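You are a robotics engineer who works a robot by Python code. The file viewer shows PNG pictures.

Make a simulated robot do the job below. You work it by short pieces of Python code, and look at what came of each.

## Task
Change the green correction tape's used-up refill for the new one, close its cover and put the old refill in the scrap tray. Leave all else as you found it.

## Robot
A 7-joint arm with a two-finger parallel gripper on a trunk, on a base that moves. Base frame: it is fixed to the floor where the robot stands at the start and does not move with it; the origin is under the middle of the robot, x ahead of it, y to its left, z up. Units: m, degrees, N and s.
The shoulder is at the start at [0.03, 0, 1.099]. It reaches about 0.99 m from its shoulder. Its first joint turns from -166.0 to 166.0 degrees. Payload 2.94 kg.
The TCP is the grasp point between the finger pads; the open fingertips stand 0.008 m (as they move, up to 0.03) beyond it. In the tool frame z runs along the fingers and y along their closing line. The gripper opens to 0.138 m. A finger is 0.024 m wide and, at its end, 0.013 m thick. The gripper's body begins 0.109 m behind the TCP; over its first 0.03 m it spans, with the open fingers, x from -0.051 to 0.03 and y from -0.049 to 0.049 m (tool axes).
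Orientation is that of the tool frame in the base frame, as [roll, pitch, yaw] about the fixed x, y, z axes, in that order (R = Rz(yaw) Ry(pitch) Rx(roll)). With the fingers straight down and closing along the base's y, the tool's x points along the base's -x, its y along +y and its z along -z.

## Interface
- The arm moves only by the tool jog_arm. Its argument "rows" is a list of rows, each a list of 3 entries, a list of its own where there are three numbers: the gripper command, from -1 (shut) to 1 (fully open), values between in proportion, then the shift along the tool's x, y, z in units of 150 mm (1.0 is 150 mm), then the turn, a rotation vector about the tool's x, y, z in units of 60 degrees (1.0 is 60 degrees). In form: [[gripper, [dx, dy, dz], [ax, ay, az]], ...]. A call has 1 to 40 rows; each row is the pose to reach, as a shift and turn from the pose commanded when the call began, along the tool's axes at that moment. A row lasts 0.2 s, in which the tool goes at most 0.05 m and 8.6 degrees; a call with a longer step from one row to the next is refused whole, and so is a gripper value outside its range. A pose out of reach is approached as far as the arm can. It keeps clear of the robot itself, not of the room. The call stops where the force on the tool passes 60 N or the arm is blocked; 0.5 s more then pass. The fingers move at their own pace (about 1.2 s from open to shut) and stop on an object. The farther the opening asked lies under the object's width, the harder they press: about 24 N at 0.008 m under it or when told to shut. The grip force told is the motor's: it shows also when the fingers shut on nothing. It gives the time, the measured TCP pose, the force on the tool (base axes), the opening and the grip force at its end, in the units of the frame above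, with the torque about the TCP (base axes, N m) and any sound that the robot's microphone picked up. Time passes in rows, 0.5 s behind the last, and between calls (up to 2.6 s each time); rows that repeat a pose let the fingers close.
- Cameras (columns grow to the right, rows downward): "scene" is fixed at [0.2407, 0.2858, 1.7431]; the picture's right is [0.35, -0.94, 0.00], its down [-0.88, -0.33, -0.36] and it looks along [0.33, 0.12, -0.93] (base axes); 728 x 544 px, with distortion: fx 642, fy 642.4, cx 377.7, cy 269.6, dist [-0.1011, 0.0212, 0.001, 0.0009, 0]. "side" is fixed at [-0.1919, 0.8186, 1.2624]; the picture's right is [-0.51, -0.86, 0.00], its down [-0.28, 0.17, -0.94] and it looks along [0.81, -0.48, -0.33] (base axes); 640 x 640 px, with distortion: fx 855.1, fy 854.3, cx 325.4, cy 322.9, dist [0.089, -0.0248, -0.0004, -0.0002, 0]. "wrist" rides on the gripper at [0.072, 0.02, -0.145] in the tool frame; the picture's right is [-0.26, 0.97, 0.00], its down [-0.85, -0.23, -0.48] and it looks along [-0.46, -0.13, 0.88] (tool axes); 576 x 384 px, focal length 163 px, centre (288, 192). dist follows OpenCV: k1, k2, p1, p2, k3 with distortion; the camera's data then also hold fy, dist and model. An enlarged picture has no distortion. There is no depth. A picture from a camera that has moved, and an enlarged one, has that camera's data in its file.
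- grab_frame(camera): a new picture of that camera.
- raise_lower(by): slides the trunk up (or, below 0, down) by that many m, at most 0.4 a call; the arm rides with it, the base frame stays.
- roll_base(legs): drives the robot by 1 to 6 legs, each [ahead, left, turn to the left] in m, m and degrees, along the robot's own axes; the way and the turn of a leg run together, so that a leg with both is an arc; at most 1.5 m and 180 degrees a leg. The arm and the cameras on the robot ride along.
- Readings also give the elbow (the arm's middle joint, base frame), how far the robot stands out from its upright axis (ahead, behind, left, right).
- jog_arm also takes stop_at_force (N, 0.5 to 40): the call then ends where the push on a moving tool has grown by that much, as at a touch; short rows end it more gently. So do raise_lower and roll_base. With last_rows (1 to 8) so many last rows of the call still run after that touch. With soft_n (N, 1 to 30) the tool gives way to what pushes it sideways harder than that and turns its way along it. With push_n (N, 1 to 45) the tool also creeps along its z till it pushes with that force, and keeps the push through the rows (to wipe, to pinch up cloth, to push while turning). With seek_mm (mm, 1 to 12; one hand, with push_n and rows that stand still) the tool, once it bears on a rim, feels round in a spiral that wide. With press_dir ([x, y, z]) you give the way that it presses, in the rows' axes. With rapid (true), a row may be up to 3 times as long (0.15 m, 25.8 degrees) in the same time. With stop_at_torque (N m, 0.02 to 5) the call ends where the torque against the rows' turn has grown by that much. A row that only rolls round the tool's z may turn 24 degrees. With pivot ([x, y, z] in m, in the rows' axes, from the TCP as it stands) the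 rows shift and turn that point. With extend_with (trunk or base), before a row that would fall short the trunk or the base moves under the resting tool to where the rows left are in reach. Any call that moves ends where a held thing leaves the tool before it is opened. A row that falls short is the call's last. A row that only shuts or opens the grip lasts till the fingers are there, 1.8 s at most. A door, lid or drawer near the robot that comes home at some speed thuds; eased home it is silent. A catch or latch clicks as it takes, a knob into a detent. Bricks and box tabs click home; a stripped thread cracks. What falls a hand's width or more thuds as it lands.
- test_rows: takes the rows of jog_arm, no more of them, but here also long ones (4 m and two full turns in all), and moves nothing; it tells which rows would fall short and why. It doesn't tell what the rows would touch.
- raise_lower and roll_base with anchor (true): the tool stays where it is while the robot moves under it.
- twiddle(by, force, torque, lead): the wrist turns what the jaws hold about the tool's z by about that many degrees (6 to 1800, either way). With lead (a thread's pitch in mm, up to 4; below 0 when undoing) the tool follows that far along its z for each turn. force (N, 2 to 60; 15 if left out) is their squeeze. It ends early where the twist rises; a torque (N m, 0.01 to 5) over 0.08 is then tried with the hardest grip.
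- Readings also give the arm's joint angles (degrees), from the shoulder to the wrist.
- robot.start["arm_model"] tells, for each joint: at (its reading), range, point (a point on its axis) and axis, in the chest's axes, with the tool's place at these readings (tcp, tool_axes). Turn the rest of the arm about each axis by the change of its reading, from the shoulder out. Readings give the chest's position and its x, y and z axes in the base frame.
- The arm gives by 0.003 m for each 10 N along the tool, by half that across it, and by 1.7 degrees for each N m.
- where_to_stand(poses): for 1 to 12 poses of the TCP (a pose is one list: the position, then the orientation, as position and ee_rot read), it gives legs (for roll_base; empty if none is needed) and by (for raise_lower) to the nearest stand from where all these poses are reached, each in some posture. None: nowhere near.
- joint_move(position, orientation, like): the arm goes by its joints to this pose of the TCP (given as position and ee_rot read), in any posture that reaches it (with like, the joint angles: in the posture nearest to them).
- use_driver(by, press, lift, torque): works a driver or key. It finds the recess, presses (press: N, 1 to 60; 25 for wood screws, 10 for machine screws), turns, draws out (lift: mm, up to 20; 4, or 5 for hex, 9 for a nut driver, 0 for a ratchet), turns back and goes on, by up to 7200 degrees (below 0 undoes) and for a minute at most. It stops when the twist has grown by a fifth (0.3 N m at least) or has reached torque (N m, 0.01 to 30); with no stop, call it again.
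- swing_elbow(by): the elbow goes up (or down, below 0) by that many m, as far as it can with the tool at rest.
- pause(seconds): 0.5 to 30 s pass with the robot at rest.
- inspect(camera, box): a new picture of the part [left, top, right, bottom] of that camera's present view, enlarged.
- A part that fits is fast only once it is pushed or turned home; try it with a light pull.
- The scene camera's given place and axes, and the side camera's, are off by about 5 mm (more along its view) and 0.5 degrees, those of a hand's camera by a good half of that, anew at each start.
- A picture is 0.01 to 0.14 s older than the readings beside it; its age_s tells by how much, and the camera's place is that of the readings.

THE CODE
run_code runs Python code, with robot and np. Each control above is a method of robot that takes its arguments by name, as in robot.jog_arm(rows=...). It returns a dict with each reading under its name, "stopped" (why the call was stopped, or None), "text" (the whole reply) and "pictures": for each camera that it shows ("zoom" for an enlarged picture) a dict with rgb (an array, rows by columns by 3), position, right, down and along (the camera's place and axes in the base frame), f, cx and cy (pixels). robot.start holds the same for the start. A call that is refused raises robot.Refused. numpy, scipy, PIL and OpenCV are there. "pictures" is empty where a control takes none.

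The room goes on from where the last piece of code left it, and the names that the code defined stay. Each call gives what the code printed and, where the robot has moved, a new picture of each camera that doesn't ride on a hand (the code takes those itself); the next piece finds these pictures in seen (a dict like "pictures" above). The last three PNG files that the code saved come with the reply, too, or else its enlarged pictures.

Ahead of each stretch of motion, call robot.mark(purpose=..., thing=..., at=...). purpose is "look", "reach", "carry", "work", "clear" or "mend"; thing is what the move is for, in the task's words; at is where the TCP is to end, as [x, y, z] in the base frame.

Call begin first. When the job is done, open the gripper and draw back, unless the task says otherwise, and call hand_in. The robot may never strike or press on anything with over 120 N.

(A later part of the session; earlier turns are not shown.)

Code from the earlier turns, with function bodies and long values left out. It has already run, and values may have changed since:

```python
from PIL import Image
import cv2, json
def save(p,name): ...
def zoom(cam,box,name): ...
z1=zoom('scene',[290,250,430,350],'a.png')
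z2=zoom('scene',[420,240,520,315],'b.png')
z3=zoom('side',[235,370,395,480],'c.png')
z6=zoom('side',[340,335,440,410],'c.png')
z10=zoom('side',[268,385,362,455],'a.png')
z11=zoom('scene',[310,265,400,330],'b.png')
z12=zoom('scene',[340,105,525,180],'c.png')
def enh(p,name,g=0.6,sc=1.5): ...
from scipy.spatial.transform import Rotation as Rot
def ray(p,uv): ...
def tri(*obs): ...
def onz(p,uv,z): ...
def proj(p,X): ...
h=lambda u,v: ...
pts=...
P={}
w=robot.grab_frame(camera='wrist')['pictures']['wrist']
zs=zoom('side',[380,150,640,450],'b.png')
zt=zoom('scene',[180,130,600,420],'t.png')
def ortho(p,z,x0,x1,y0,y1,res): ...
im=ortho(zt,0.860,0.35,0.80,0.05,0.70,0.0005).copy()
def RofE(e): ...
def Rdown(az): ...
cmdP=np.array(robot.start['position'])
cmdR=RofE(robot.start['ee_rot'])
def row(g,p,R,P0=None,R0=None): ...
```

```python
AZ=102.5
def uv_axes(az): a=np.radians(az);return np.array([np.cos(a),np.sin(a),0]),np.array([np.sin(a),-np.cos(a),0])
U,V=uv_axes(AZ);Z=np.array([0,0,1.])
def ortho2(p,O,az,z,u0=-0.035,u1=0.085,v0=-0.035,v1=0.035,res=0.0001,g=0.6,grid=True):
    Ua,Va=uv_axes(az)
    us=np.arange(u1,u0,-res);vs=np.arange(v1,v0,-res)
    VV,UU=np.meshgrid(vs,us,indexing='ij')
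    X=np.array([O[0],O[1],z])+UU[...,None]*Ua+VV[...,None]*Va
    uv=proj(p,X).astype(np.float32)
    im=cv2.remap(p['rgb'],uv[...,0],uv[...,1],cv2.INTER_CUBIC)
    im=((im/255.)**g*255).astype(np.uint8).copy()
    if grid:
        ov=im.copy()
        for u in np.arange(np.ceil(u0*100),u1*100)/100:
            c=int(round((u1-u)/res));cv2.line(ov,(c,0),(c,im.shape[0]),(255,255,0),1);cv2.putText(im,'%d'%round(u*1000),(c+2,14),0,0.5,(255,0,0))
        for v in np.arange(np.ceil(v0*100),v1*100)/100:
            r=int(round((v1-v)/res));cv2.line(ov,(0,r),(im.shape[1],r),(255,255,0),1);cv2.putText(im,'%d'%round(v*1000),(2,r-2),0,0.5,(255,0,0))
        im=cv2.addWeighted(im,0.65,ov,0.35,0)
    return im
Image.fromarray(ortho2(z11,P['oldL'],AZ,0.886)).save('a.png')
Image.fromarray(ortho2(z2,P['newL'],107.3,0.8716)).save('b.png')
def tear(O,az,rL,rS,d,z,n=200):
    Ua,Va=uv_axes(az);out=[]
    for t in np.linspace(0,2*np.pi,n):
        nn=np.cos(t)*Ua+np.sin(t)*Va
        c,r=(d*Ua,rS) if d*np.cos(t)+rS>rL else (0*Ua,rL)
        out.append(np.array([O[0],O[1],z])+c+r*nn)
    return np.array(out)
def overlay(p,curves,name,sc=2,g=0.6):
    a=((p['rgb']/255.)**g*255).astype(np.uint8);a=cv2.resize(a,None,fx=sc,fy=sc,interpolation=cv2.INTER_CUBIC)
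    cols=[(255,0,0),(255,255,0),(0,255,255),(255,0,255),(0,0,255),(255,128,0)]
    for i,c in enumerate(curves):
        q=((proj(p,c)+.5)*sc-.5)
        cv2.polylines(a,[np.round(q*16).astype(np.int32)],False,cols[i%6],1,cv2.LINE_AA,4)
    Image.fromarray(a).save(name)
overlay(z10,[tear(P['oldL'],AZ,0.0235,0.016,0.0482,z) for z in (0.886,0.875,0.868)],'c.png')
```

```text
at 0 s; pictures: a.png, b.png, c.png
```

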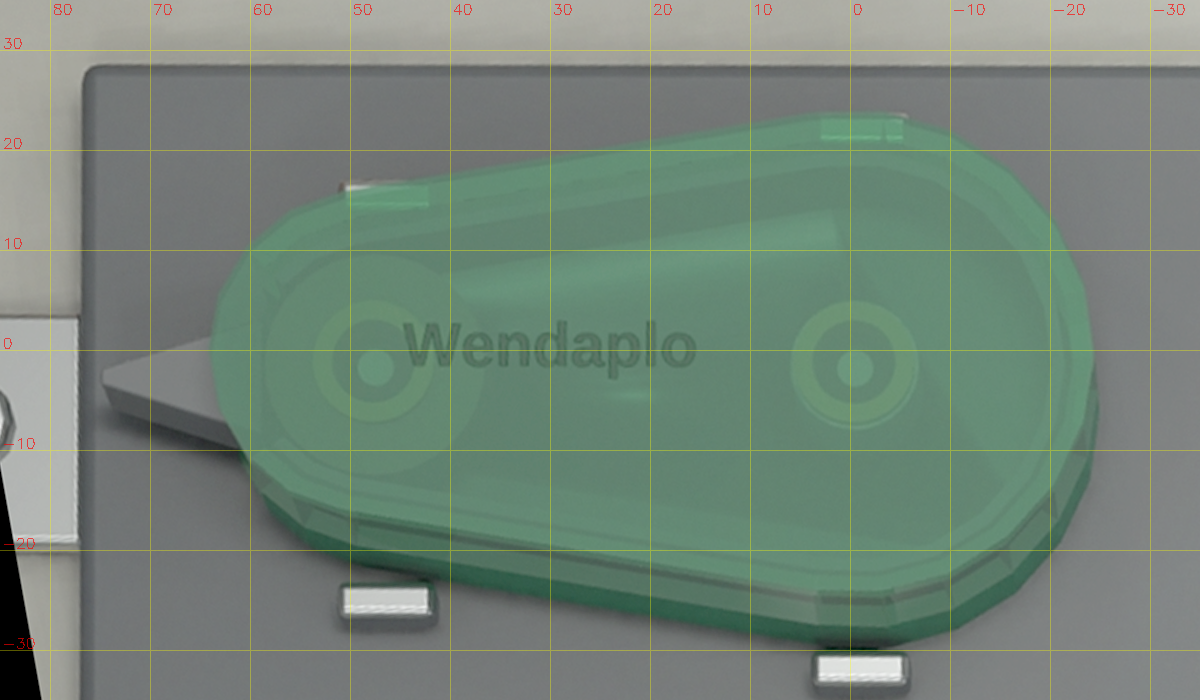

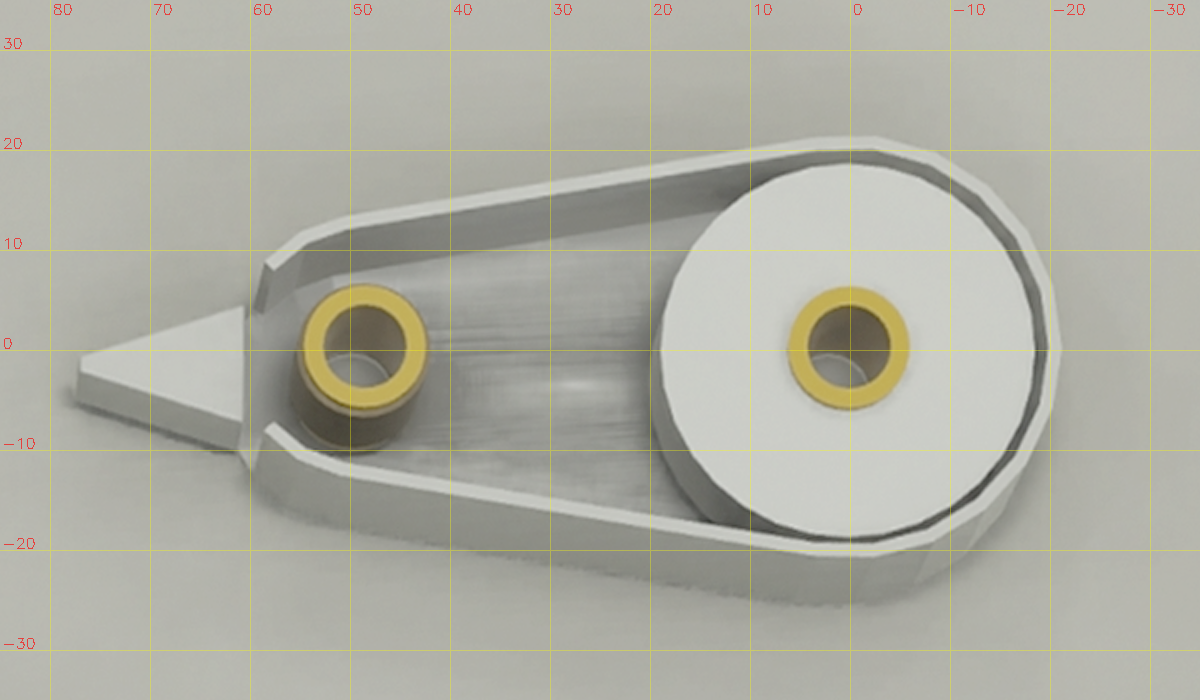

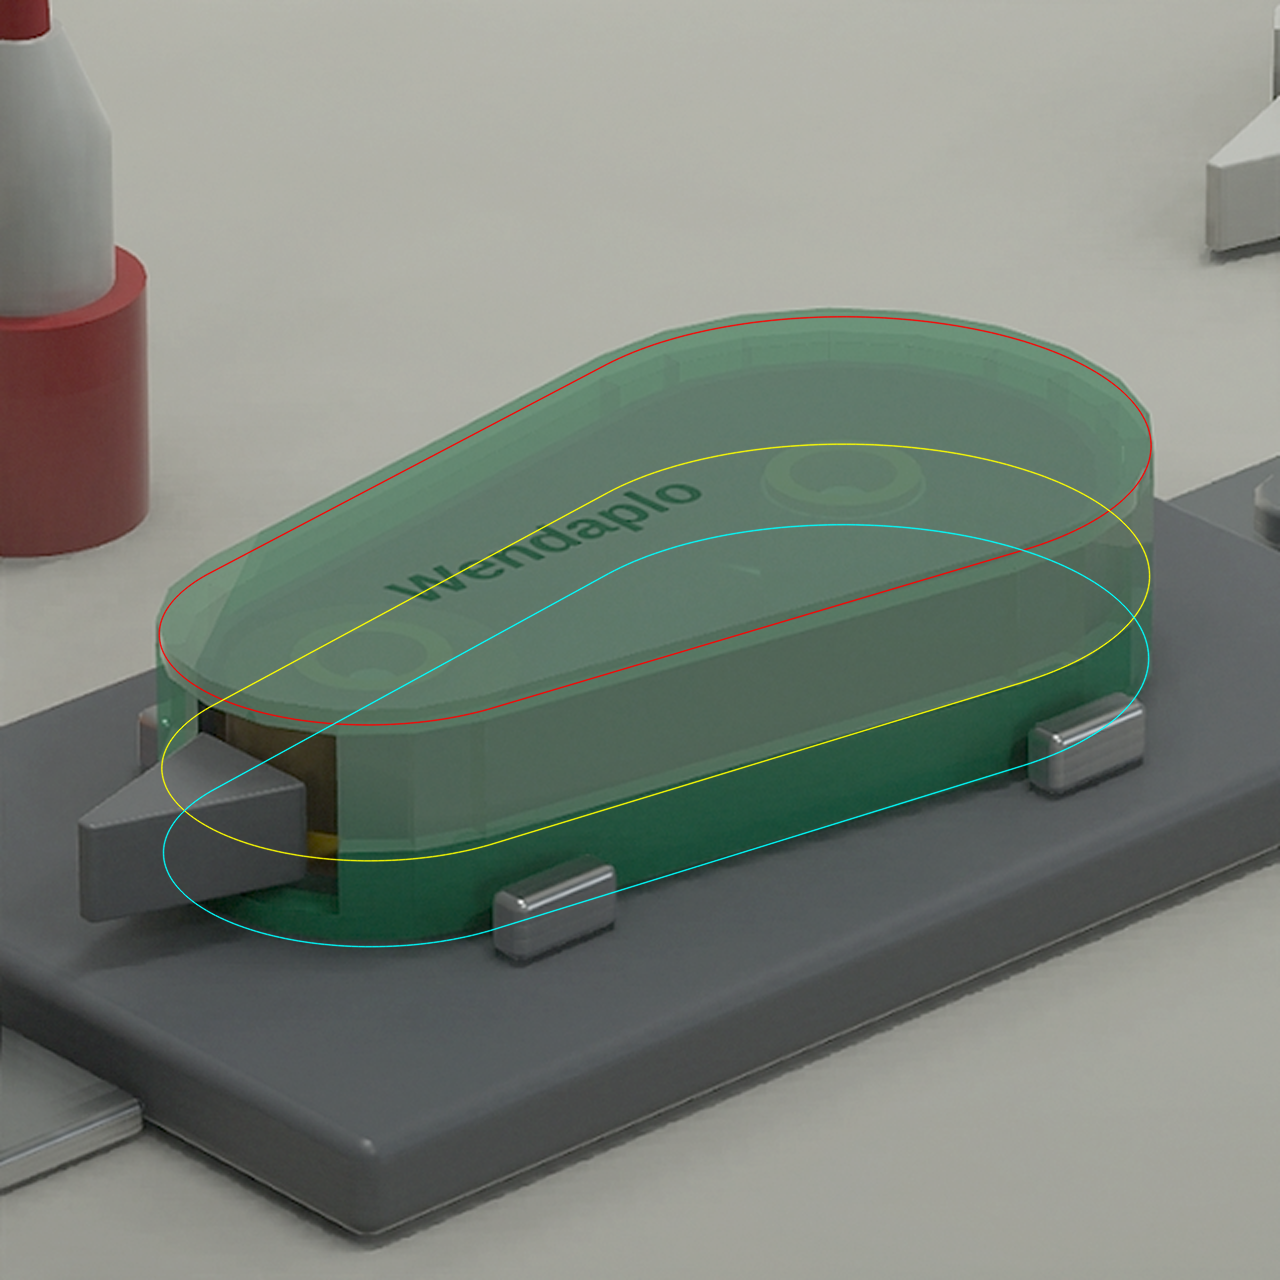

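```python
from scipy.spatial.transform import Slerp
G=lambda w: float(np.clip(w/0.069-1,-1,1))
cmdG=1.0
log=[]
def brief(r):
    print({k:r.get(k) for k in ('clock','position','ee_rot','ft_force','wrist_torque','grip_width','grasp_force','stopped')})
    for l in r['text'].split('\n'):
        if not l.startswith(('clock','position','ee_rot','ft_force','wrist_torque','grip_width','grasp_force','elbow','trunk travel','robot x','stands out','chest axes')): print('   ',l)
def chaikin(pts,r):
    pts=[np.array(p,float) for p in pts];out=[pts[0]]
    for i in range(1,len(pts)-1):
        a,b,c=pts[i-1],pts[i],pts[i+1];la,lc=np.linalg.norm(b-a),np.linalg.norm(c-b)
        p0=b+(a-b)/la*min(r,la*0.5);p2=b+(c-b)/lc*min(r,lc*0.5)
        for t in np.linspace(0,1,20): out.append((1-t)**2*p0+2*t*(1-t)*b+t*t*p2)
    out.append(pts[-1]);return np.array(out)
def plan(wps,R=None,g=None,step=0.035,r=0.03,n=None,gspan=(0,0.6),rspan=(0,0.9)):
    R=cmdR if R is None else R;g=cmdG if g is None else g
    c=chaikin([cmdP]+list(wps),r);s=np.r_[0,np.cumsum(np.linalg.norm(np.diff(c,axis=0),axis=1))];L=s[-1]
    ang=np.degrees(np.linalg.norm(Rot.from_matrix(cmdR.T@R).as_rotvec()))
    if n is None: n=int(max(2,np.ceil(1.5*L/step),np.ceil(1.5*ang/(rspan[1]-rspan[0])/8.2)))
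    sl=Slerp([0,1],Rot.from_matrix([cmdR,R]));rows=[]
    for i in range(1,n+1):
        t=i/n;q=3*t*t-2*t**3
        p=np.array([np.interp(q*L,s,c[:,k]) for k in range(3)])
        qr=np.clip((q-rspan[0])/(rspan[1]-rspan[0]),0,1);qg=np.clip((q-gspan[0])/(gspan[1]-gspan[0]),0,1)
        rows.append(row(cmdG+(g-cmdG)*qg,p,sl(qr).as_matrix()))
    return rows,np.array(wps[-1],float),R,g
def go(wps,R=None,g=None,jog={},**kw):
    global cmdP,cmdR,cmdG,last
    rows,p,R,g=plan(wps,R,g,**kw)
    r=robot.jog_arm(rows=rows,**jog);last=r;log.append(r)
    cmdP,cmdR,cmdG=p,R,g
    brief(r);print('    err mm',(np.array(r['position'])-p)*1000)
    return r
def grip(g):
    global cmdG,last
    r=robot.jog_arm(rows=[[g,[0,0,0],[0,0,0]]]);cmdG=g;last=r;log.append(r);brief(r);return r
gp=P['oldL']+0.008*U
hov=np.array([gp[0],gp[1],0.945])
robot.mark(purpose='reach',thing='cover of the green correction tape',at=[float(gp[0]),float(gp[1]),0.907])
r=go([hov+[0,0,0.06],hov],Rdown(AZ),G(0.066),r=0.08,step=0.04)
print(r['pictures'].keys())
w1=robot.grab_frame(camera='wrist')['pictures']['wrist'];enh(w1,'a.png',0.8,2)
w1z=zoom('wrist',[198,120,378,240],'b.png');enh(w1z,'b.png',0.7,2)
s1z=zoom('side',[235,300,395,460],'c.png');enh(s1z,'c.png',0.6,2)
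T1=(np.array(r['position']),RofE(r['ee_rot']),r['grip_width'])
```

```text
{'clock': 3.8, 'position': [0.5035, 0.4033, 0.945], 'ee_rot': [179.9, 0.2, 102.6], 'ft_force': [-0.6, 1.7, -1.5], 'wrist_torque': [0.01, 0.02, 0.0], 'grip_width': 0.0656, 'grasp_force': 0.1, 'stopped': None}
    joint angles: [-43.1, 47.1, -5.0, 65.5, 3.8, 67.6, 115.7]
    joints allow a turn about the tool's z of: [70.0, -320.0]
    chest position: [0.0002, 0.0003, 1.098]
    err mm [-2.3086 -0.0276  0.    ]
dict_keys([])
at 4 s; pictures: scene, side, a.png, b.png, c.png
```

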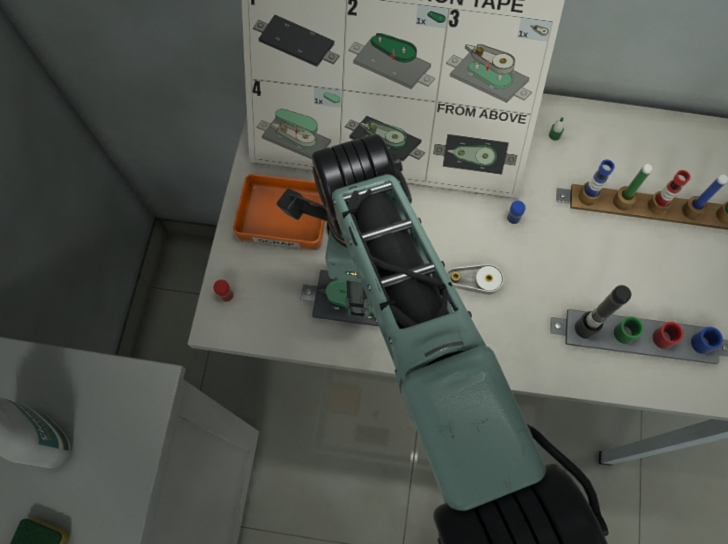

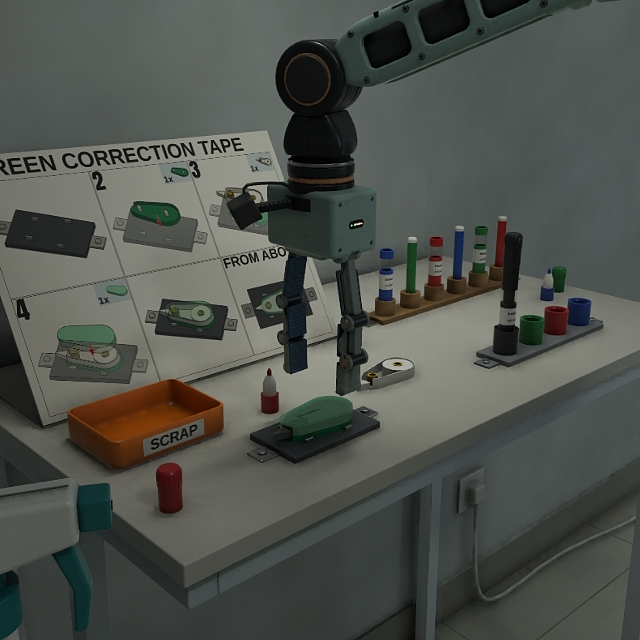

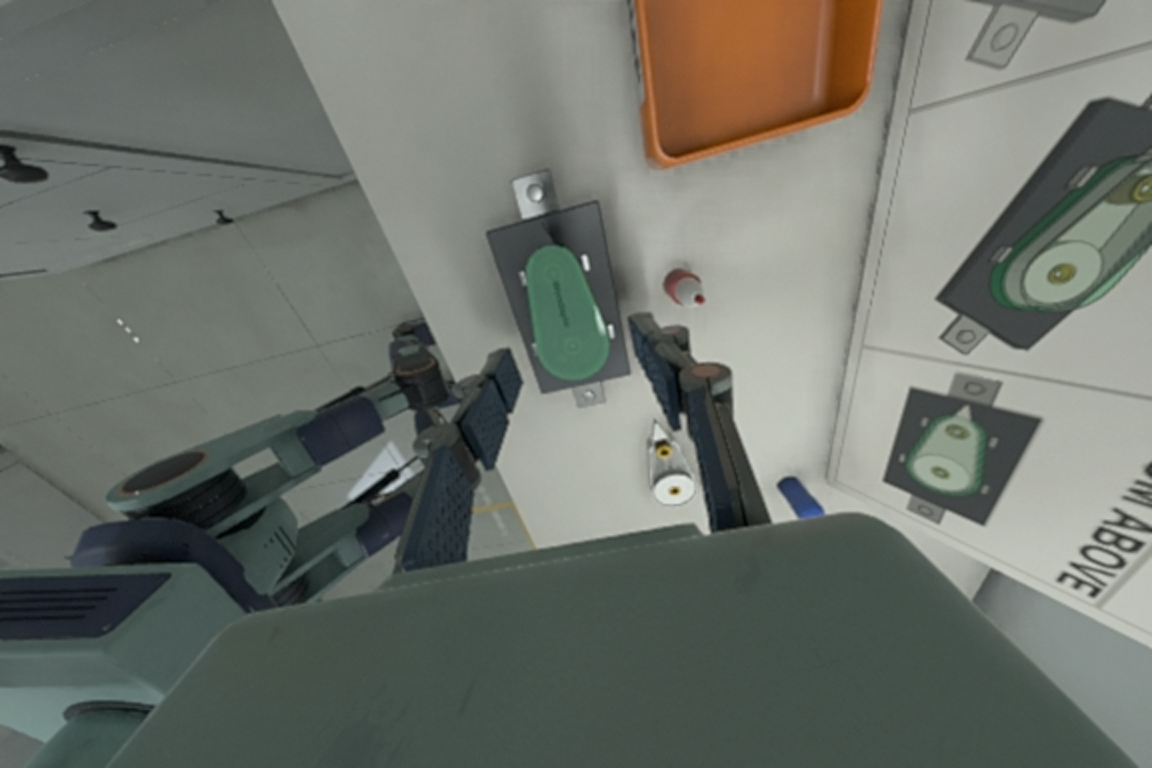

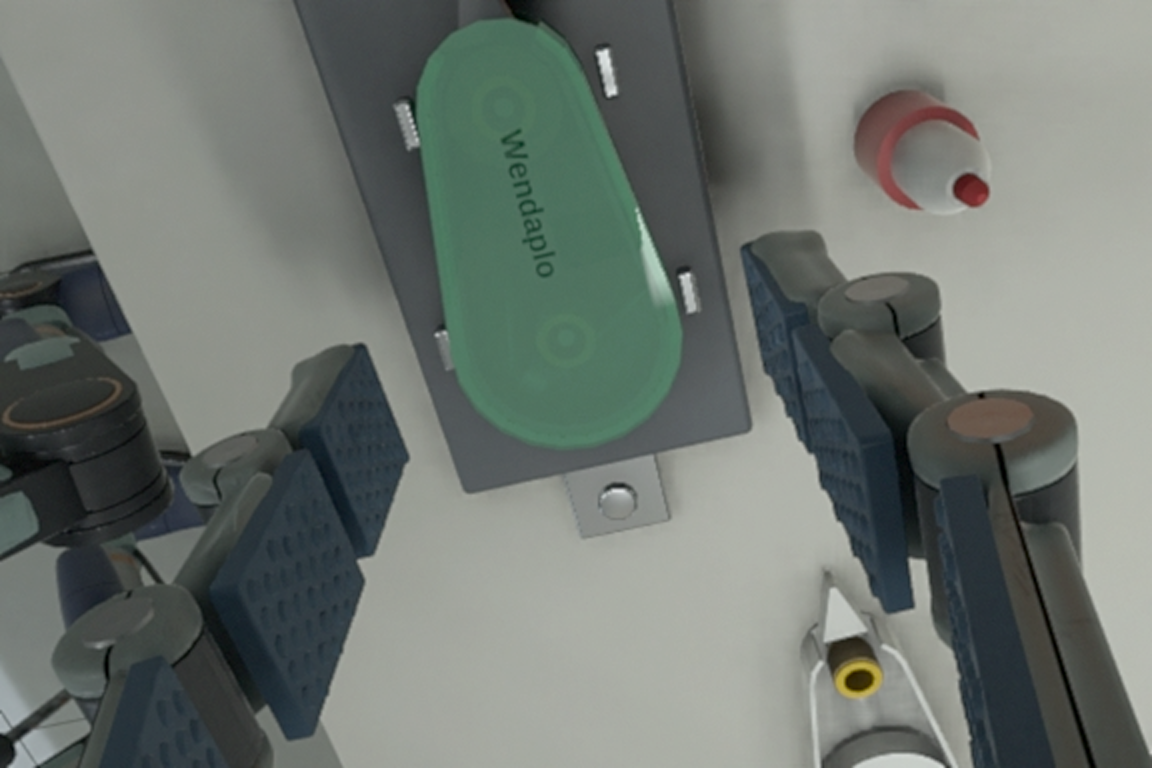

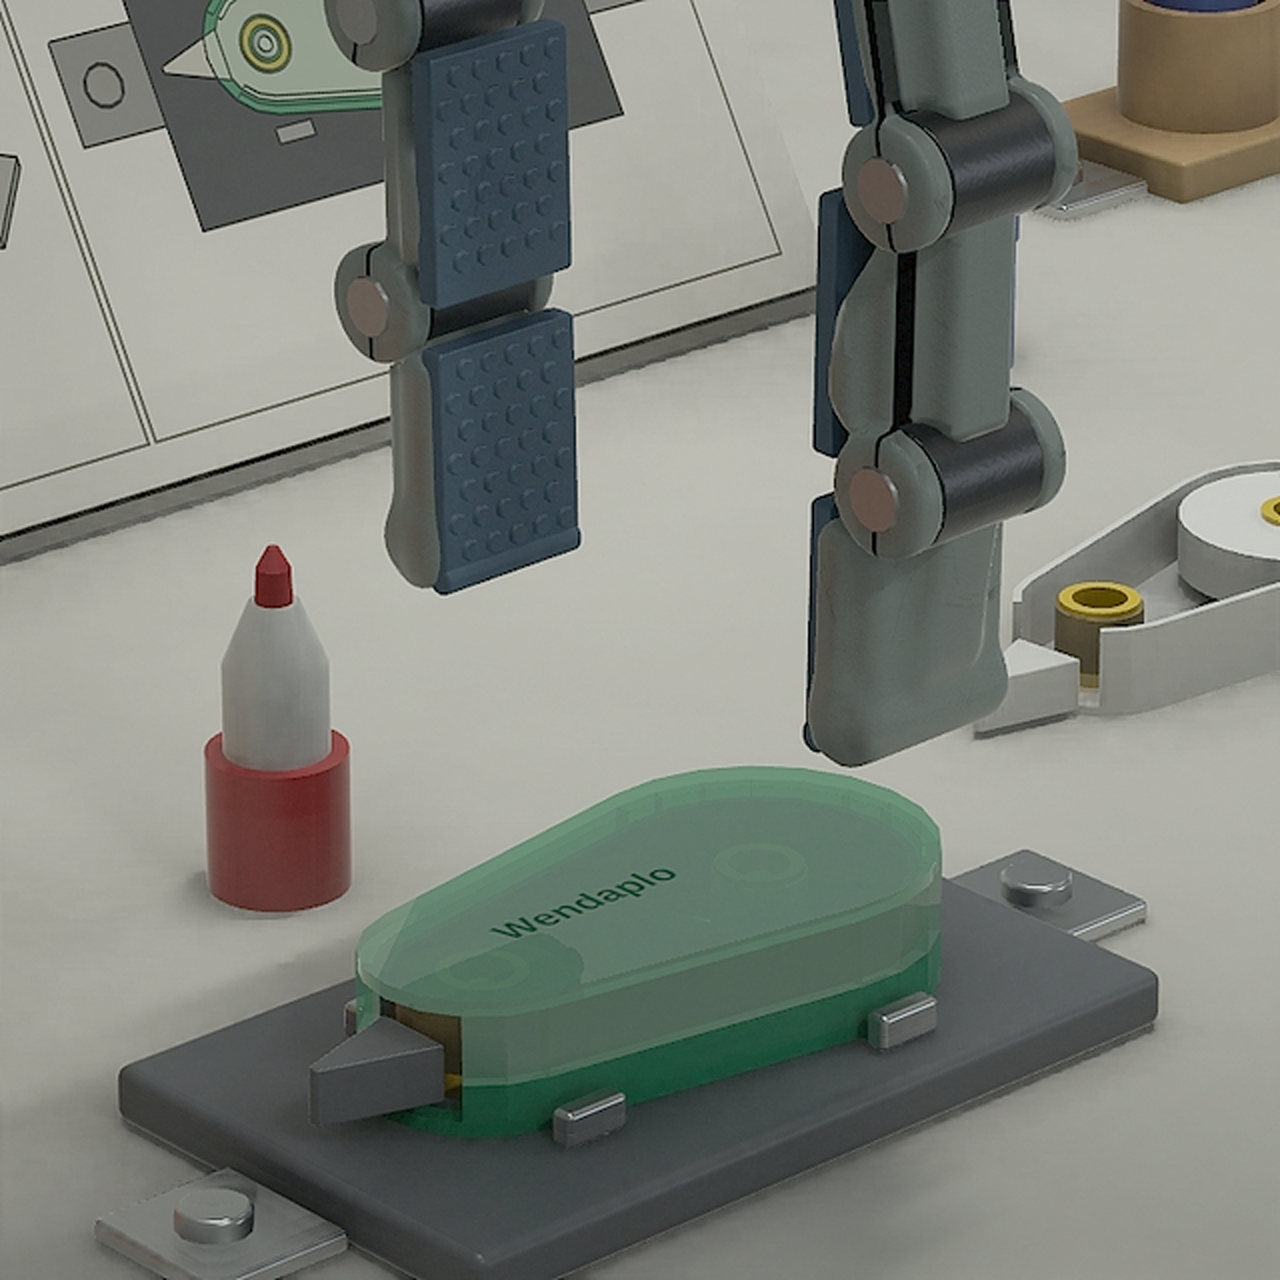

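```python
w1a=zoom('wrist',[220,75,340,155],'a.png');enh(w1a,'a.png',0.7,2)
w1b=zoom('wrist',[260,180,380,260],'b.png');enh(w1b,'b.png',0.7,2)
c1z=zoom('scene',[295,255,395,330],'c.png');enh(c1z,'c.png',0.6,2)
print({k:v for k,v in w1a.items() if k!='rgb'});print(last['text'])
for p,(tp,tR) in ((w,(np.array(robot.start['position']),RofE(robot.start['ee_rot']))),(w1,T1[:2])):
    print(tR.T@(p['position']-tp));print(tR.T@np.array([p['right'],p['down'],p['along']]).T)
```

```text
{'position': array([0.5097, 0.4781, 1.0903]), 'right': array([ 0.9991, -0.0438,  0.0007]), 'down': array([-0.0388, -0.8781,  0.4769]), 'along': array([-0.0202, -0.4764, -0.879 ]), 'f': 780.7, 'cx': 326.4, 'cy': 561.6, 'age_s': 0.036}
clock: 3.8
position: [0.5035, 0.4033, 0.945]
ee_rot: [179.9, 0.2, 102.6]
ft_force: [-0.6, 1.7, -1.5]
wrist_torque: [0.01, 0.02, 0.0]
grip_width: 0.0656
grasp_force: 0.1
joint angles: [-43.1, 47.1, -5.0, 65.5, 3.8, 67.6, 115.7]
elbow: [0.2428, 0.1945, 1.317]
joints allow a turn about the tool's z of: [70.0, -320.0]
trunk travel left (down, up): [-0.319, 0.135]
robot x, y, heading: [0.0025, -0.0002, -0.2]
stands out: [0.56, 0.283, 0.502, 0.283]
chest position: [0.0002, 0.0003, 1.098]
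chest axes: [[1.0, 0.0, 0.0], [0.0, 1.0, 0.0], [0.0, 0.0, 1.0]]
[ 0.0718  0.0208 -0.1454]
[[-0.2621 -0.8489 -0.4591]
 [ 0.9651 -0.2308 -0.1242]
 [-0.0006 -0.4755  0.8797]]
[ 0.0711  0.0226 -0.1455]
[[-0.2607 -0.8501 -0.4574]
 [ 0.9655 -0.2286 -0.1252]
 [ 0.0019 -0.4743  0.8804]]
at 4 s; pictures: a.png, b.png, c.png
```

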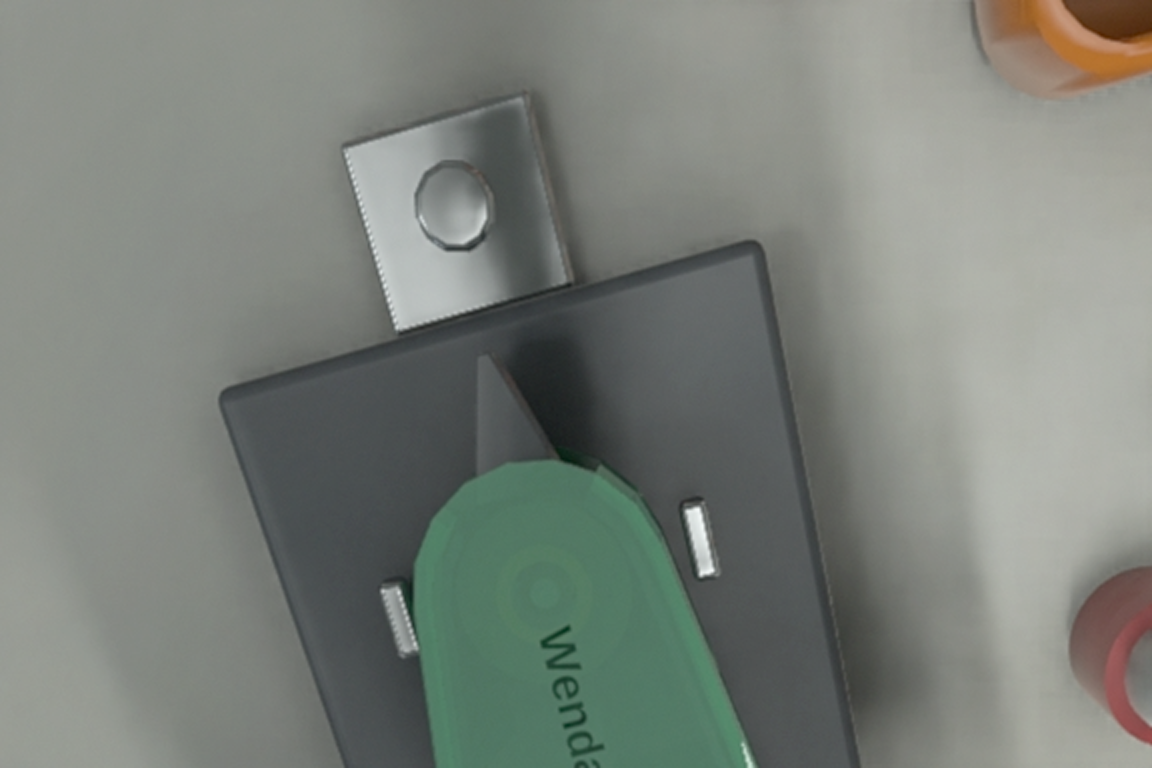

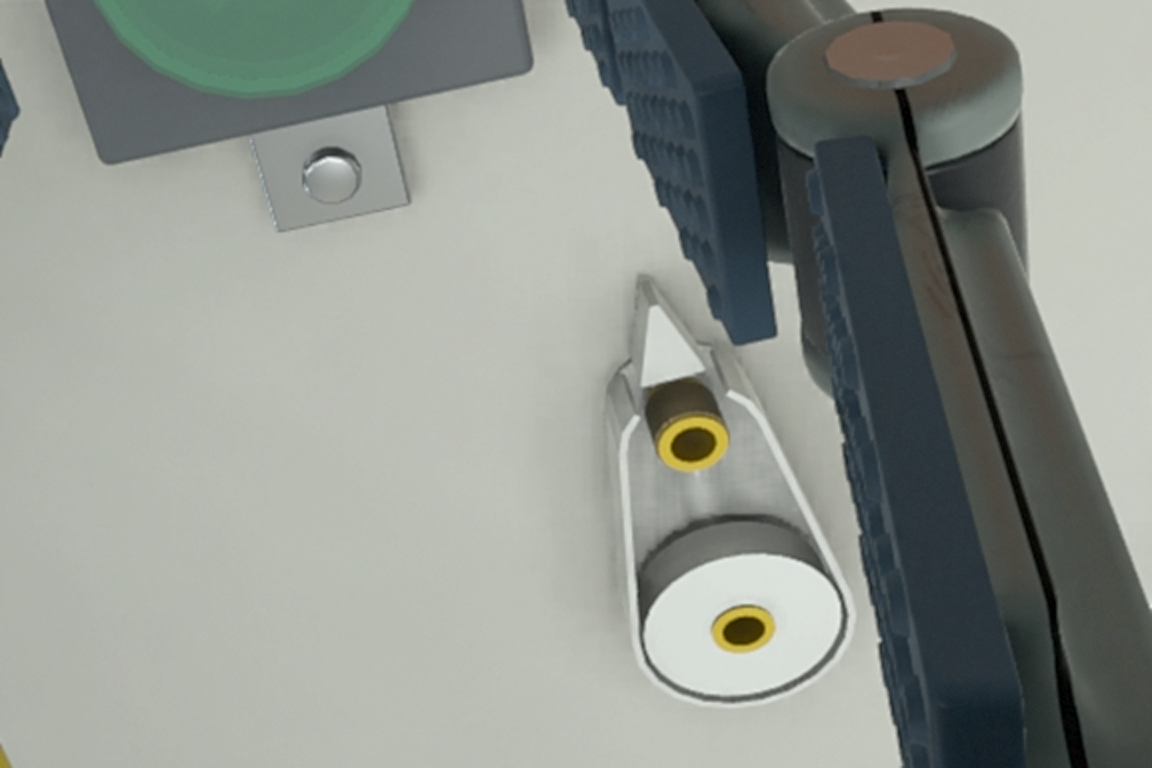

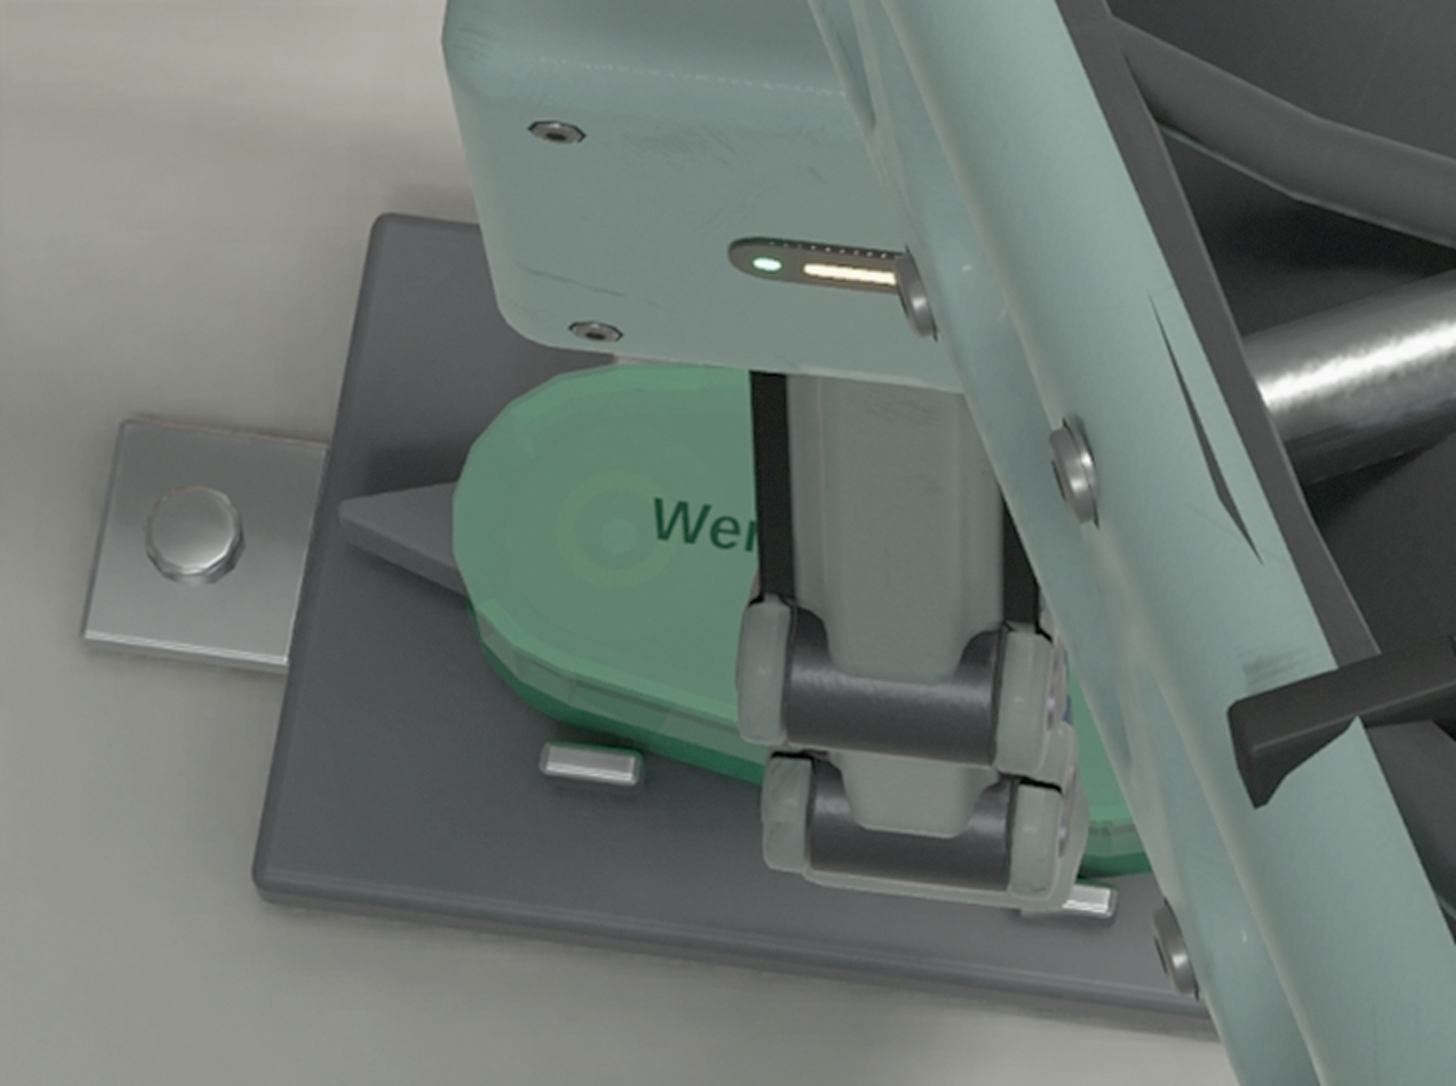

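```python
rr=robot.grab_frame(camera='wrist');print(rr['text']);print({k:v for k,v in rr['pictures']['wrist'].items() if k!='rgb'})
am=robot.start['arm_model']
def fk(q,chest=(0.0002,0.0003,1.098)):
    R=np.eye(3);t=np.zeros(3)
    for i in range(7):
        a=np.array(am['axis'][i]);a/=np.linalg.norm(a);p=np.array(am['point'][i])
        Ri=Rot.from_rotvec(a*np.radians(q[i]-am['at'][i])).as_matrix();ti=p-Ri@p
        t=R@ti+t;R=R@Ri
    return R@np.array(am['tcp'])+t+np.array(chest), Rot.from_matrix(R@np.array(am['tool_axes']).T).as_euler('xyz',degrees=True)
print(fk(am['at']),fk(last['joint angles']),cmdP)
```

```text
taken
{'position': array([0.5097, 0.4781, 1.0903]), 'right': array([ 0.9991, -0.0438,  0.0007]), 'down': array([-0.0388, -0.8781,  0.4769]), 'along': array([-0.0202, -0.4764, -0.879 ]), 'f': 162.6, 'cx': 288.0, 'cy': 192.0, 'age_s': 0.036}
(array([0.1331, 0.4622, 1.0652]), array([-176.3542,   -1.0262,  177.7182])) (array([0.5051, 0.4033, 0.944 ]), array([179.9839,   0.1476, 102.5403])) [0.5058 0.4033 0.945 ]
at 4 s; pictures: none, as the robot has not moved
```

```python
from scipy.optimize import least_squares
def orthn(M): u,s,vt=np.linalg.svd(M);return u@vt
camM=lambda p: orthn(np.array([p['right'],p['down'],p['along']]).T)
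C0={'scene':(np.array(z1['position']),camM(z1)),'side':(np.array(z3['position']),camM(z3)),
    'wrist':(np.array([0.072,0.020,-0.145]),orthn(np.array([[-0.2614,-0.8495,-0.4583],[0.9653,-0.2297,-0.1247],[0.0,-0.475,0.88]])))}
poses={0:(np.array(robot.start['position']),RofE(robot.start['ee_rot'])),1:(cmdP.copy(),cmdR.copy())}
# observations: (camera, picture, pose id, uv, point, sigma px)
OBS=[]
for k,o in pts.items():
    s=2.5 if k.startswith(('plate','tab','scr')) else 1.5
    OBS+= [('side',o[0][0],None,o[0][1],k,s),('scene',o[1][0],None,o[1][1],k,s)]
OBS+=[('wrist',w1z,1,h(502,106),'oldS',1.2),('wrist',w1z,1,h(565,340),'oldL',1),('wrist',w1b,1,h(332,177),'scrR',1.2),
('wrist',w1b,1,h(693,443),'newS',1),('wrist',w1b,1,h(743,629),'newL',1),('wrist',w1b,1,h(655,307),'newN',1.5),
('wrist',w1a,1,h(453,205),'scrL',1.2),('wrist',w1a,1,h(484,356),'oldN',1.5),('wrist',w1a,1,h(544,593),'oldS',1.2),
('wrist',w1a,1,h(222,395),'plateNL',2.5),('wrist',w1a,1,h(757,243),'plateFL',2.5),('wrist',w1a,1,h(343,148),'tabNL',2),
('wrist',w1z,1,h(978,192),'nib',1.5),('side',s1z,None,h(273,547),'nib',1),('scene',zt,None,(323,207),'nib',1.2)]
P['nib']=np.array([0.58,0.43,0.905])
# finger features in the tool frame
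FP0=dict(hw=0.0328,px=0.0115,ztip=0.029,zmid=-0.035,cx=0.015,cy=0.008,zc1=-0.042,zc2=-0.004,dz0=-0.021)
FS=dict(hw=0.0004,px=0.001,ztip=0.0015,zmid=0.01,cx=0.005,cy=0.005,zc1=0.01,zc2=0.01,dz0=0.002)
tip=lambda sx,sy:(lambda f:np.array([sx*f['px'],sy*f['hw'],f['ztip']]))
mid=lambda sx,sy:(lambda f:np.array([sx*f['px'],sy*f['hw'],f['zmid']]))
cap=lambda i,sy:(lambda f:np.array([f['cx'],sy*(f['hw']+f['cy']),f['zc%d'%i]]))
cap0=lambda i,sy:(lambda f:np.array([f['cx'],sy*(0.069+f['cy']),f['zc%d'%i]+f['dz0']]))
OBS+=[('wrist',w1z,1,h(744,245),tip(1,1),2),('wrist',w1z,1,h(362,345),tip(1,-1),2),('wrist',w1z,1,h(408,457),tip(-1,-1),2),
('wrist',w1z,1,h(228,593),mid(1,-1),3),('wrist',w1z,1,h(312,735),mid(-1,-1),2),('wrist',w1z,1,h(860,443),mid(1,1),2.5),('wrist',w1z,1,h(888,611),mid(-1,1),2),
('wrist',w1z,1,h(989,418),cap(1,1),1),('wrist',w1z,1,h(877,289),cap(2,1),1),('wrist',w1z,1,h(112,622),cap(1,-1),2),('wrist',w1z,1,h(228,449),cap(2,-1),2),
('side',s1z,1,h(445,593),tip(1,1),2),('side',s1z,1,h(580,545),tip(-1,1),2),('side',s1z,1,h(430,60),mid(1,1),2),('side',s1z,1,h(566,25),mid(-1,1),2),
('side',s1z,1,h(880,190),cap(1,-1),1),('side',s1z,1,h(872,500),cap(2,-1),1),('side',s1z,1,h(366,306),cap(2,1),1),('side',s1z,1,h(806,745),tip(1,-1),2.5),
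('side',zs,0,(231,323),cap0(1,1),1.5),('side',zs,0,(236,474),cap0(2,1),1.5),
('wrist',w,0,h(879,372),cap0(1,1),1),('wrist',w,0,h(786,326),cap0(2,1),1)]
def bundle(verbose=True):
    global CAM,PT,FP,POSE
    names=sorted({o[4] for o in OBS if isinstance(o[4],str)});fk_=list(FP0);pk=sorted(poses)
    def unpack(x):
        i=0;C={}
        for c in C0: C[c]=(C0[c][0]+x[i:i+3],Rot.from_rotvec(x[i+3:i+6]).as_matrix()@C0[c][1]);i+=6
        PS={}
        for k in pk: PS[k]=(poses[k][0]+x[i:i+3],Rot.from_rotvec(x[i+3:i+6]).as_matrix()@poses[k][1]);i+=6
        f={k:FP0[k]+x[i+j] for j,k in enumerate(fk_)};i+=len(fk_)
        Q={n:P[n]+x[i+3*j:i+3*j+3] for j,n in enumerate(names)}
        return C,PS,f,Q
    sig=np.r_[[.005]*3,[.009]*3,[.005]*3,[.009]*3,[.003]*3,[.005]*3,([.0004]*3+[.002]*3)*len(pk),[FS[k] for k in fk_]]
    def res(x):
        C,PS,f,Q=unpack(x);out=[]
        for c,p,k,uv,n,s in OBS:
            X=Q[n] if isinstance(n,str) else PS[k][0]+PS[k][1]@n(f)
            o,M=C[c]
            if c=='wrist': o,M=PS[k][0]+PS[k][1]@o,PS[k][1]@M
            v=M.T@(X-o);out+=[(p['cx']+p['f']*v[0]/v[2]-uv[0]-.5)/s,(p['cy']+p['f']*v[1]/v[2]-uv[1]-.5)/s]
        ex=[(Q[a][2]-Q[b][2])/0.0002 for a,b in (('oldS','oldL'),('newS','newL'),('scrL','scrR'),('plateNL','plateFL'),('plateNL','plateNR'))]
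        ex.append((np.linalg.norm(Q['oldS']-Q['oldL'])-np.linalg.norm(Q['newS']-Q['newL']))/0.0001)
        ex.append((f['ztip']+f['dz0']-0.008)/0.001)
        return np.r_[out,x[:len(sig)]/sig,ex]
    x0=np.zeros(len(sig)+3*len(names))
    s=least_squares(res,x0,x_scale=0.001,loss='soft_l1',f_scale=2)
    CAM,POSE,FP,PT=unpack(s.x)
    if verbose:
        e=res(s.x)[:2*len(OBS)].reshape(-1,2);print('rms',e.std(),[(i,OBS[i][0],e[i].round(1)) for i in range(len(OBS)) if abs(e[i]).max()>2])
        print((s.x[:18+6*len(pk)].reshape(-1,6)*[1000,1000,1000,57.3,57.3,57.3]).round(2));print({k:round(v,4) for k,v in FP.items()})
        for n in names: print(n,PT[n])
        for a,b in [('oldS','oldL'),('newS','newL'),('scrL','scrR')]:
            d=PT[a]-PT[b];print(a,b,np.linalg.norm(d).round(4),np.degrees(np.arctan2(d[1],d[0])).round(2))
bundle()
```

```text
rms 0.6951724239919044 [(42, 'wrist', array([ 2.1, -0.8])), (45, 'wrist', array([-2. ,  1.3])), (47, 'wrist', array([ 2.3, -1. ]))]
[[ 0.85 -0.27 -8.24  0.21  0.14 -0.9 ]
 [-3.15  0.94 -0.25  0.03 -0.07 -0.23]
 [-5.01 -1.09  4.48 -0.36  0.1  -0.09]
 [ 0.04 -0.03  0.05 -0.02  0.01 -0.01]
 [-0.03  0.02 -0.01 -0.05 -0.03  0.03]]
{'hw': np.float64(0.0343), 'px': np.float64(0.0114), 'ztip': np.float64(0.029), 'zmid': np.float64(-0.0445), 'cx': np.float64(0.0128), 'cy': np.float64(0.0129), 'zc1': np.float64(-0.0479), 'zc2': np.float64(-0.008), 'dz0': np.float64(-0.0215)}
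newL [0.5906 0.2439 0.8721]
newN [0.5696 0.3163 0.8673]
newS [0.5774 0.2898 0.8721]
nib [0.5769 0.4264 0.9092]
oldL [0.5052 0.3928 0.8827]
oldN [0.4903 0.4666 0.8781]
oldS [0.4958 0.4397 0.8828]
plateFL [0.5239 0.4769 0.8663]
plateNL [0.4554 0.4628 0.8663]
plateNR [0.4785 0.347  0.8662]
scrL [0.487  0.4826 0.8644]
scrR [0.5156 0.3421 0.8644]
tabNL [0.474  0.4894 0.8614]
oldS oldL 0.0478 101.38
newS newL 0.0478 106.13
scrL scrR 0.1434 101.51
at 4 s; pictures: none, as the robot has not moved
```

```python
FP0.update(hwm=0.0338,cy2=0.008,cx2=0.015);FS.update(hwm=0.001,cy2=0.005,cx2=0.005,hw=0.0006)
mid=lambda sx,sy:(lambda f:np.array([sx*f['px'],sy*f['hwm'],f['zmid']]))
cap=lambda i,sy:(lambda f:np.array([f['cx' if i==1 else 'cx2'],sy*(0.0328+f['cy' if i==1 else 'cy2']),f['zc%d'%i]]))
cap0=lambda i,sy:(lambda f:np.array([f['cx' if i==1 else 'cx2'],sy*(f['hw0']+f['cy' if i==1 else 'cy2']),f['zc%d'%i]+f['dz0']]))
FP0.update(hw0=0.0689);FS.update(hw0=0.0006)
OBS=[o for o in OBS if isinstance(o[4],str)]
OBS+=[('wrist',w1z,1,h(742,245),tip(1,1),2),('wrist',w1z,1,h(364,344),tip(1,-1),2),('wrist',w1z,1,h(409,457),tip(-1,-1),2),
('wrist',w1z,1,h(232,593),mid(1,-1),3),('wrist',w1z,1,h(314,735),mid(-1,-1),2),('wrist',w1z,1,h(860,443),mid(1,1),2.5),('wrist',w1z,1,h(888,611),mid(-1,1),2),
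('wrist',w1z,1,h(989,418),cap(1,1),1),('wrist',w1z,1,h(877,289),cap(2,1),1),('wrist',w1z,1,h(112,622),cap(1,-1),2),('wrist',w1z,1,h(228,449),cap(2,-1),2),
('side',s1z,1,h(447,594),tip(1,1),2),('side',s1z,1,h(581,546),tip(-1,1),2),('side',s1z,1,h(430,60),mid(1,1),2),('side',s1z,1,h(566,25),mid(-1,1),2),
('side',s1z,1,h(880,190),cap(1,-1),1),('side',s1z,1,h(872,500),cap(2,-1),1),('side',s1z,1,h(366,306),cap(2,1),1),('side',s1z,1,h(804,746),tip(1,-1),2.5),
('side',zs,0,(231,323),cap0(1,1),1.5),('side',zs,0,(236,474),cap0(2,1),1.5),
('wrist',w,0,h(879,372),cap0(1,1),1),('wrist',w,0,h(786,326),cap0(2,1),1)]
bundle()
def cal(p,c,pose=None):
    o,M=CAM[c]
    if c=='wrist':
        tp,tR=pose if pose is not None else (cmdP,cmdR);o,M=tp+tR@o,tR@M
    q=dict(p);q.update(position=o,right=M[:,0],down=M[:,1],along=M[:,2],cx=p['cx']-.5,cy=p['cy']-.5);return q
d=PT['oldS']-PT['oldL'];AZc=np.degrees(np.arctan2(d[1],d[0]))
Image.fromarray(ortho2(cal(w1z,'wrist',POSE[1]),PT['oldL'],AZc,PT['oldL'][2]+0.003)).save('a.png')
```

```text
rms 0.40097971238177976 []
[[-0.12 -0.22 -4.08  0.17  0.15 -0.8 ]
 [-3.84  3.09 -1.77 -0.17 -0.13 -0.25]
 [-3.35 -0.3   3.2  -0.08 -0.14 -0.15]
 [ 0.04 -0.03  0.08  0.    0.   -0.  ]
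 [-0.02  0.01 -0.04 -0.02 -0.02  0.04]]
{'hw': np.float64(0.0335), 'px': np.float64(0.0117), 'ztip': np.float64(0.0286), 'zmid': np.float64(-0.0443), 'cx': np.float64(0.0136), 'cy': np.float64(0.0151), 'zc1': np.float64(-0.0484), 'zc2': np.float64(-0.0086), 'dz0': np.float64(-0.0208), 'hwm': np.float64(0.0357), 'cy2': np.float64(0.0141), 'cx2': np.float64(0.0135), 'hw0': np.float64(0.0688)}
newL [0.5908 0.2437 0.873 ]
newN [0.5696 0.3164 0.8681]
newS [0.5774 0.2899 0.8731]
nib [0.5769 0.4268 0.9097]
oldL [0.5049 0.3932 0.8833]
oldN [0.4898 0.4672 0.8786]
oldS [0.4953 0.4403 0.8833]
plateFL [0.5235 0.4776 0.8668]
plateNL [0.4547 0.4633 0.8668]
plateNR [0.4783 0.3472 0.8668]
scrL [0.4864 0.4832 0.865 ]
scrR [0.5154 0.3421 0.865 ]
tabNL [0.4733 0.49   0.8619]
oldS oldL 0.048 101.52
newS newL 0.048 106.25
scrL scrR 0.144 101.59
at 4 s; pictures: a.png
```

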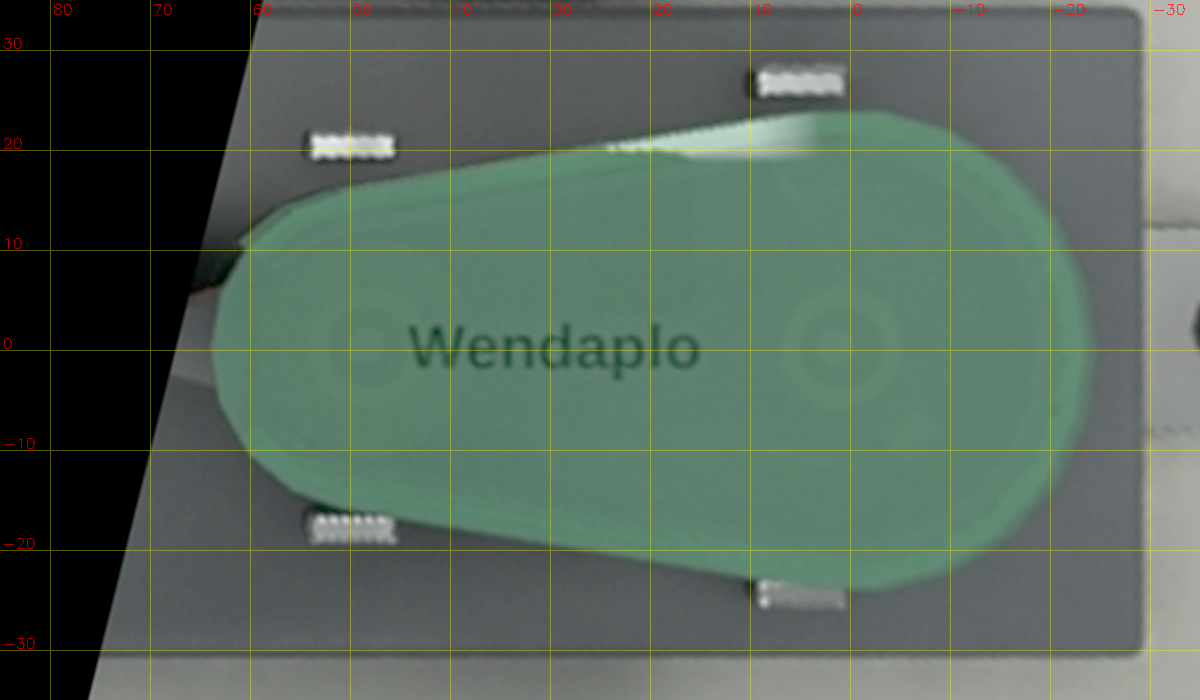

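```python
AZ=101.55;U,V=uv_axes(AZ);HL=PT['oldL'].copy()
def at(O,u,v,z,az=None):
    Ua,Va=uv_axes(AZ if az is None else az);p=np.array(O,float)+u*Ua+v*Va;p[2]=z;return p
gC=at(HL,0.008,0,0.9066)
robot.mark(purpose='reach',thing='cover of the green correction tape',at=gC.tolist())
go([gC+[0,0,0.018],gC],Rdown(AZ),n=5,rspan=(0,0.5))
def look(tag=None,side=[255,370,375,460],wb=[215,100,355,200]):
    a=zoom('wrist',wb,'a.png');enh(a,'a.png',0.7,2)
    b=zoom('side',side,'b.png');enh(b,'b.png',0.6,2)
    return cal(a,'wrist'),cal(b,'side')
wa,sa=look()
Image.fromarray(ortho2(wa,HL,AZ,0.8863)).save('c.png')
```

```text
{'clock': 5.3, 'position': [0.5028, 0.4002, 0.9062], 'ee_rot': [-179.9, 0.1, 101.7], 'ft_force': [0.1, 0.6, 0.2], 'wrist_torque': [-0.02, 0.02, 0.02], 'grip_width': 0.0656, 'grasp_force': 0.0, 'stopped': None}
    joint angles: [-43.2, 49.0, -5.1, 68.6, 4.2, 62.6, 116.1]
    joints allow a turn about the tool's z of: [70.0, -320.0]
    chest position: [0.0002, 0.0003, 1.098]
    err mm [-0.5268 -0.8247 -0.4   ]
at 5 s; pictures: scene, side, a.png, b.png, c.png
```

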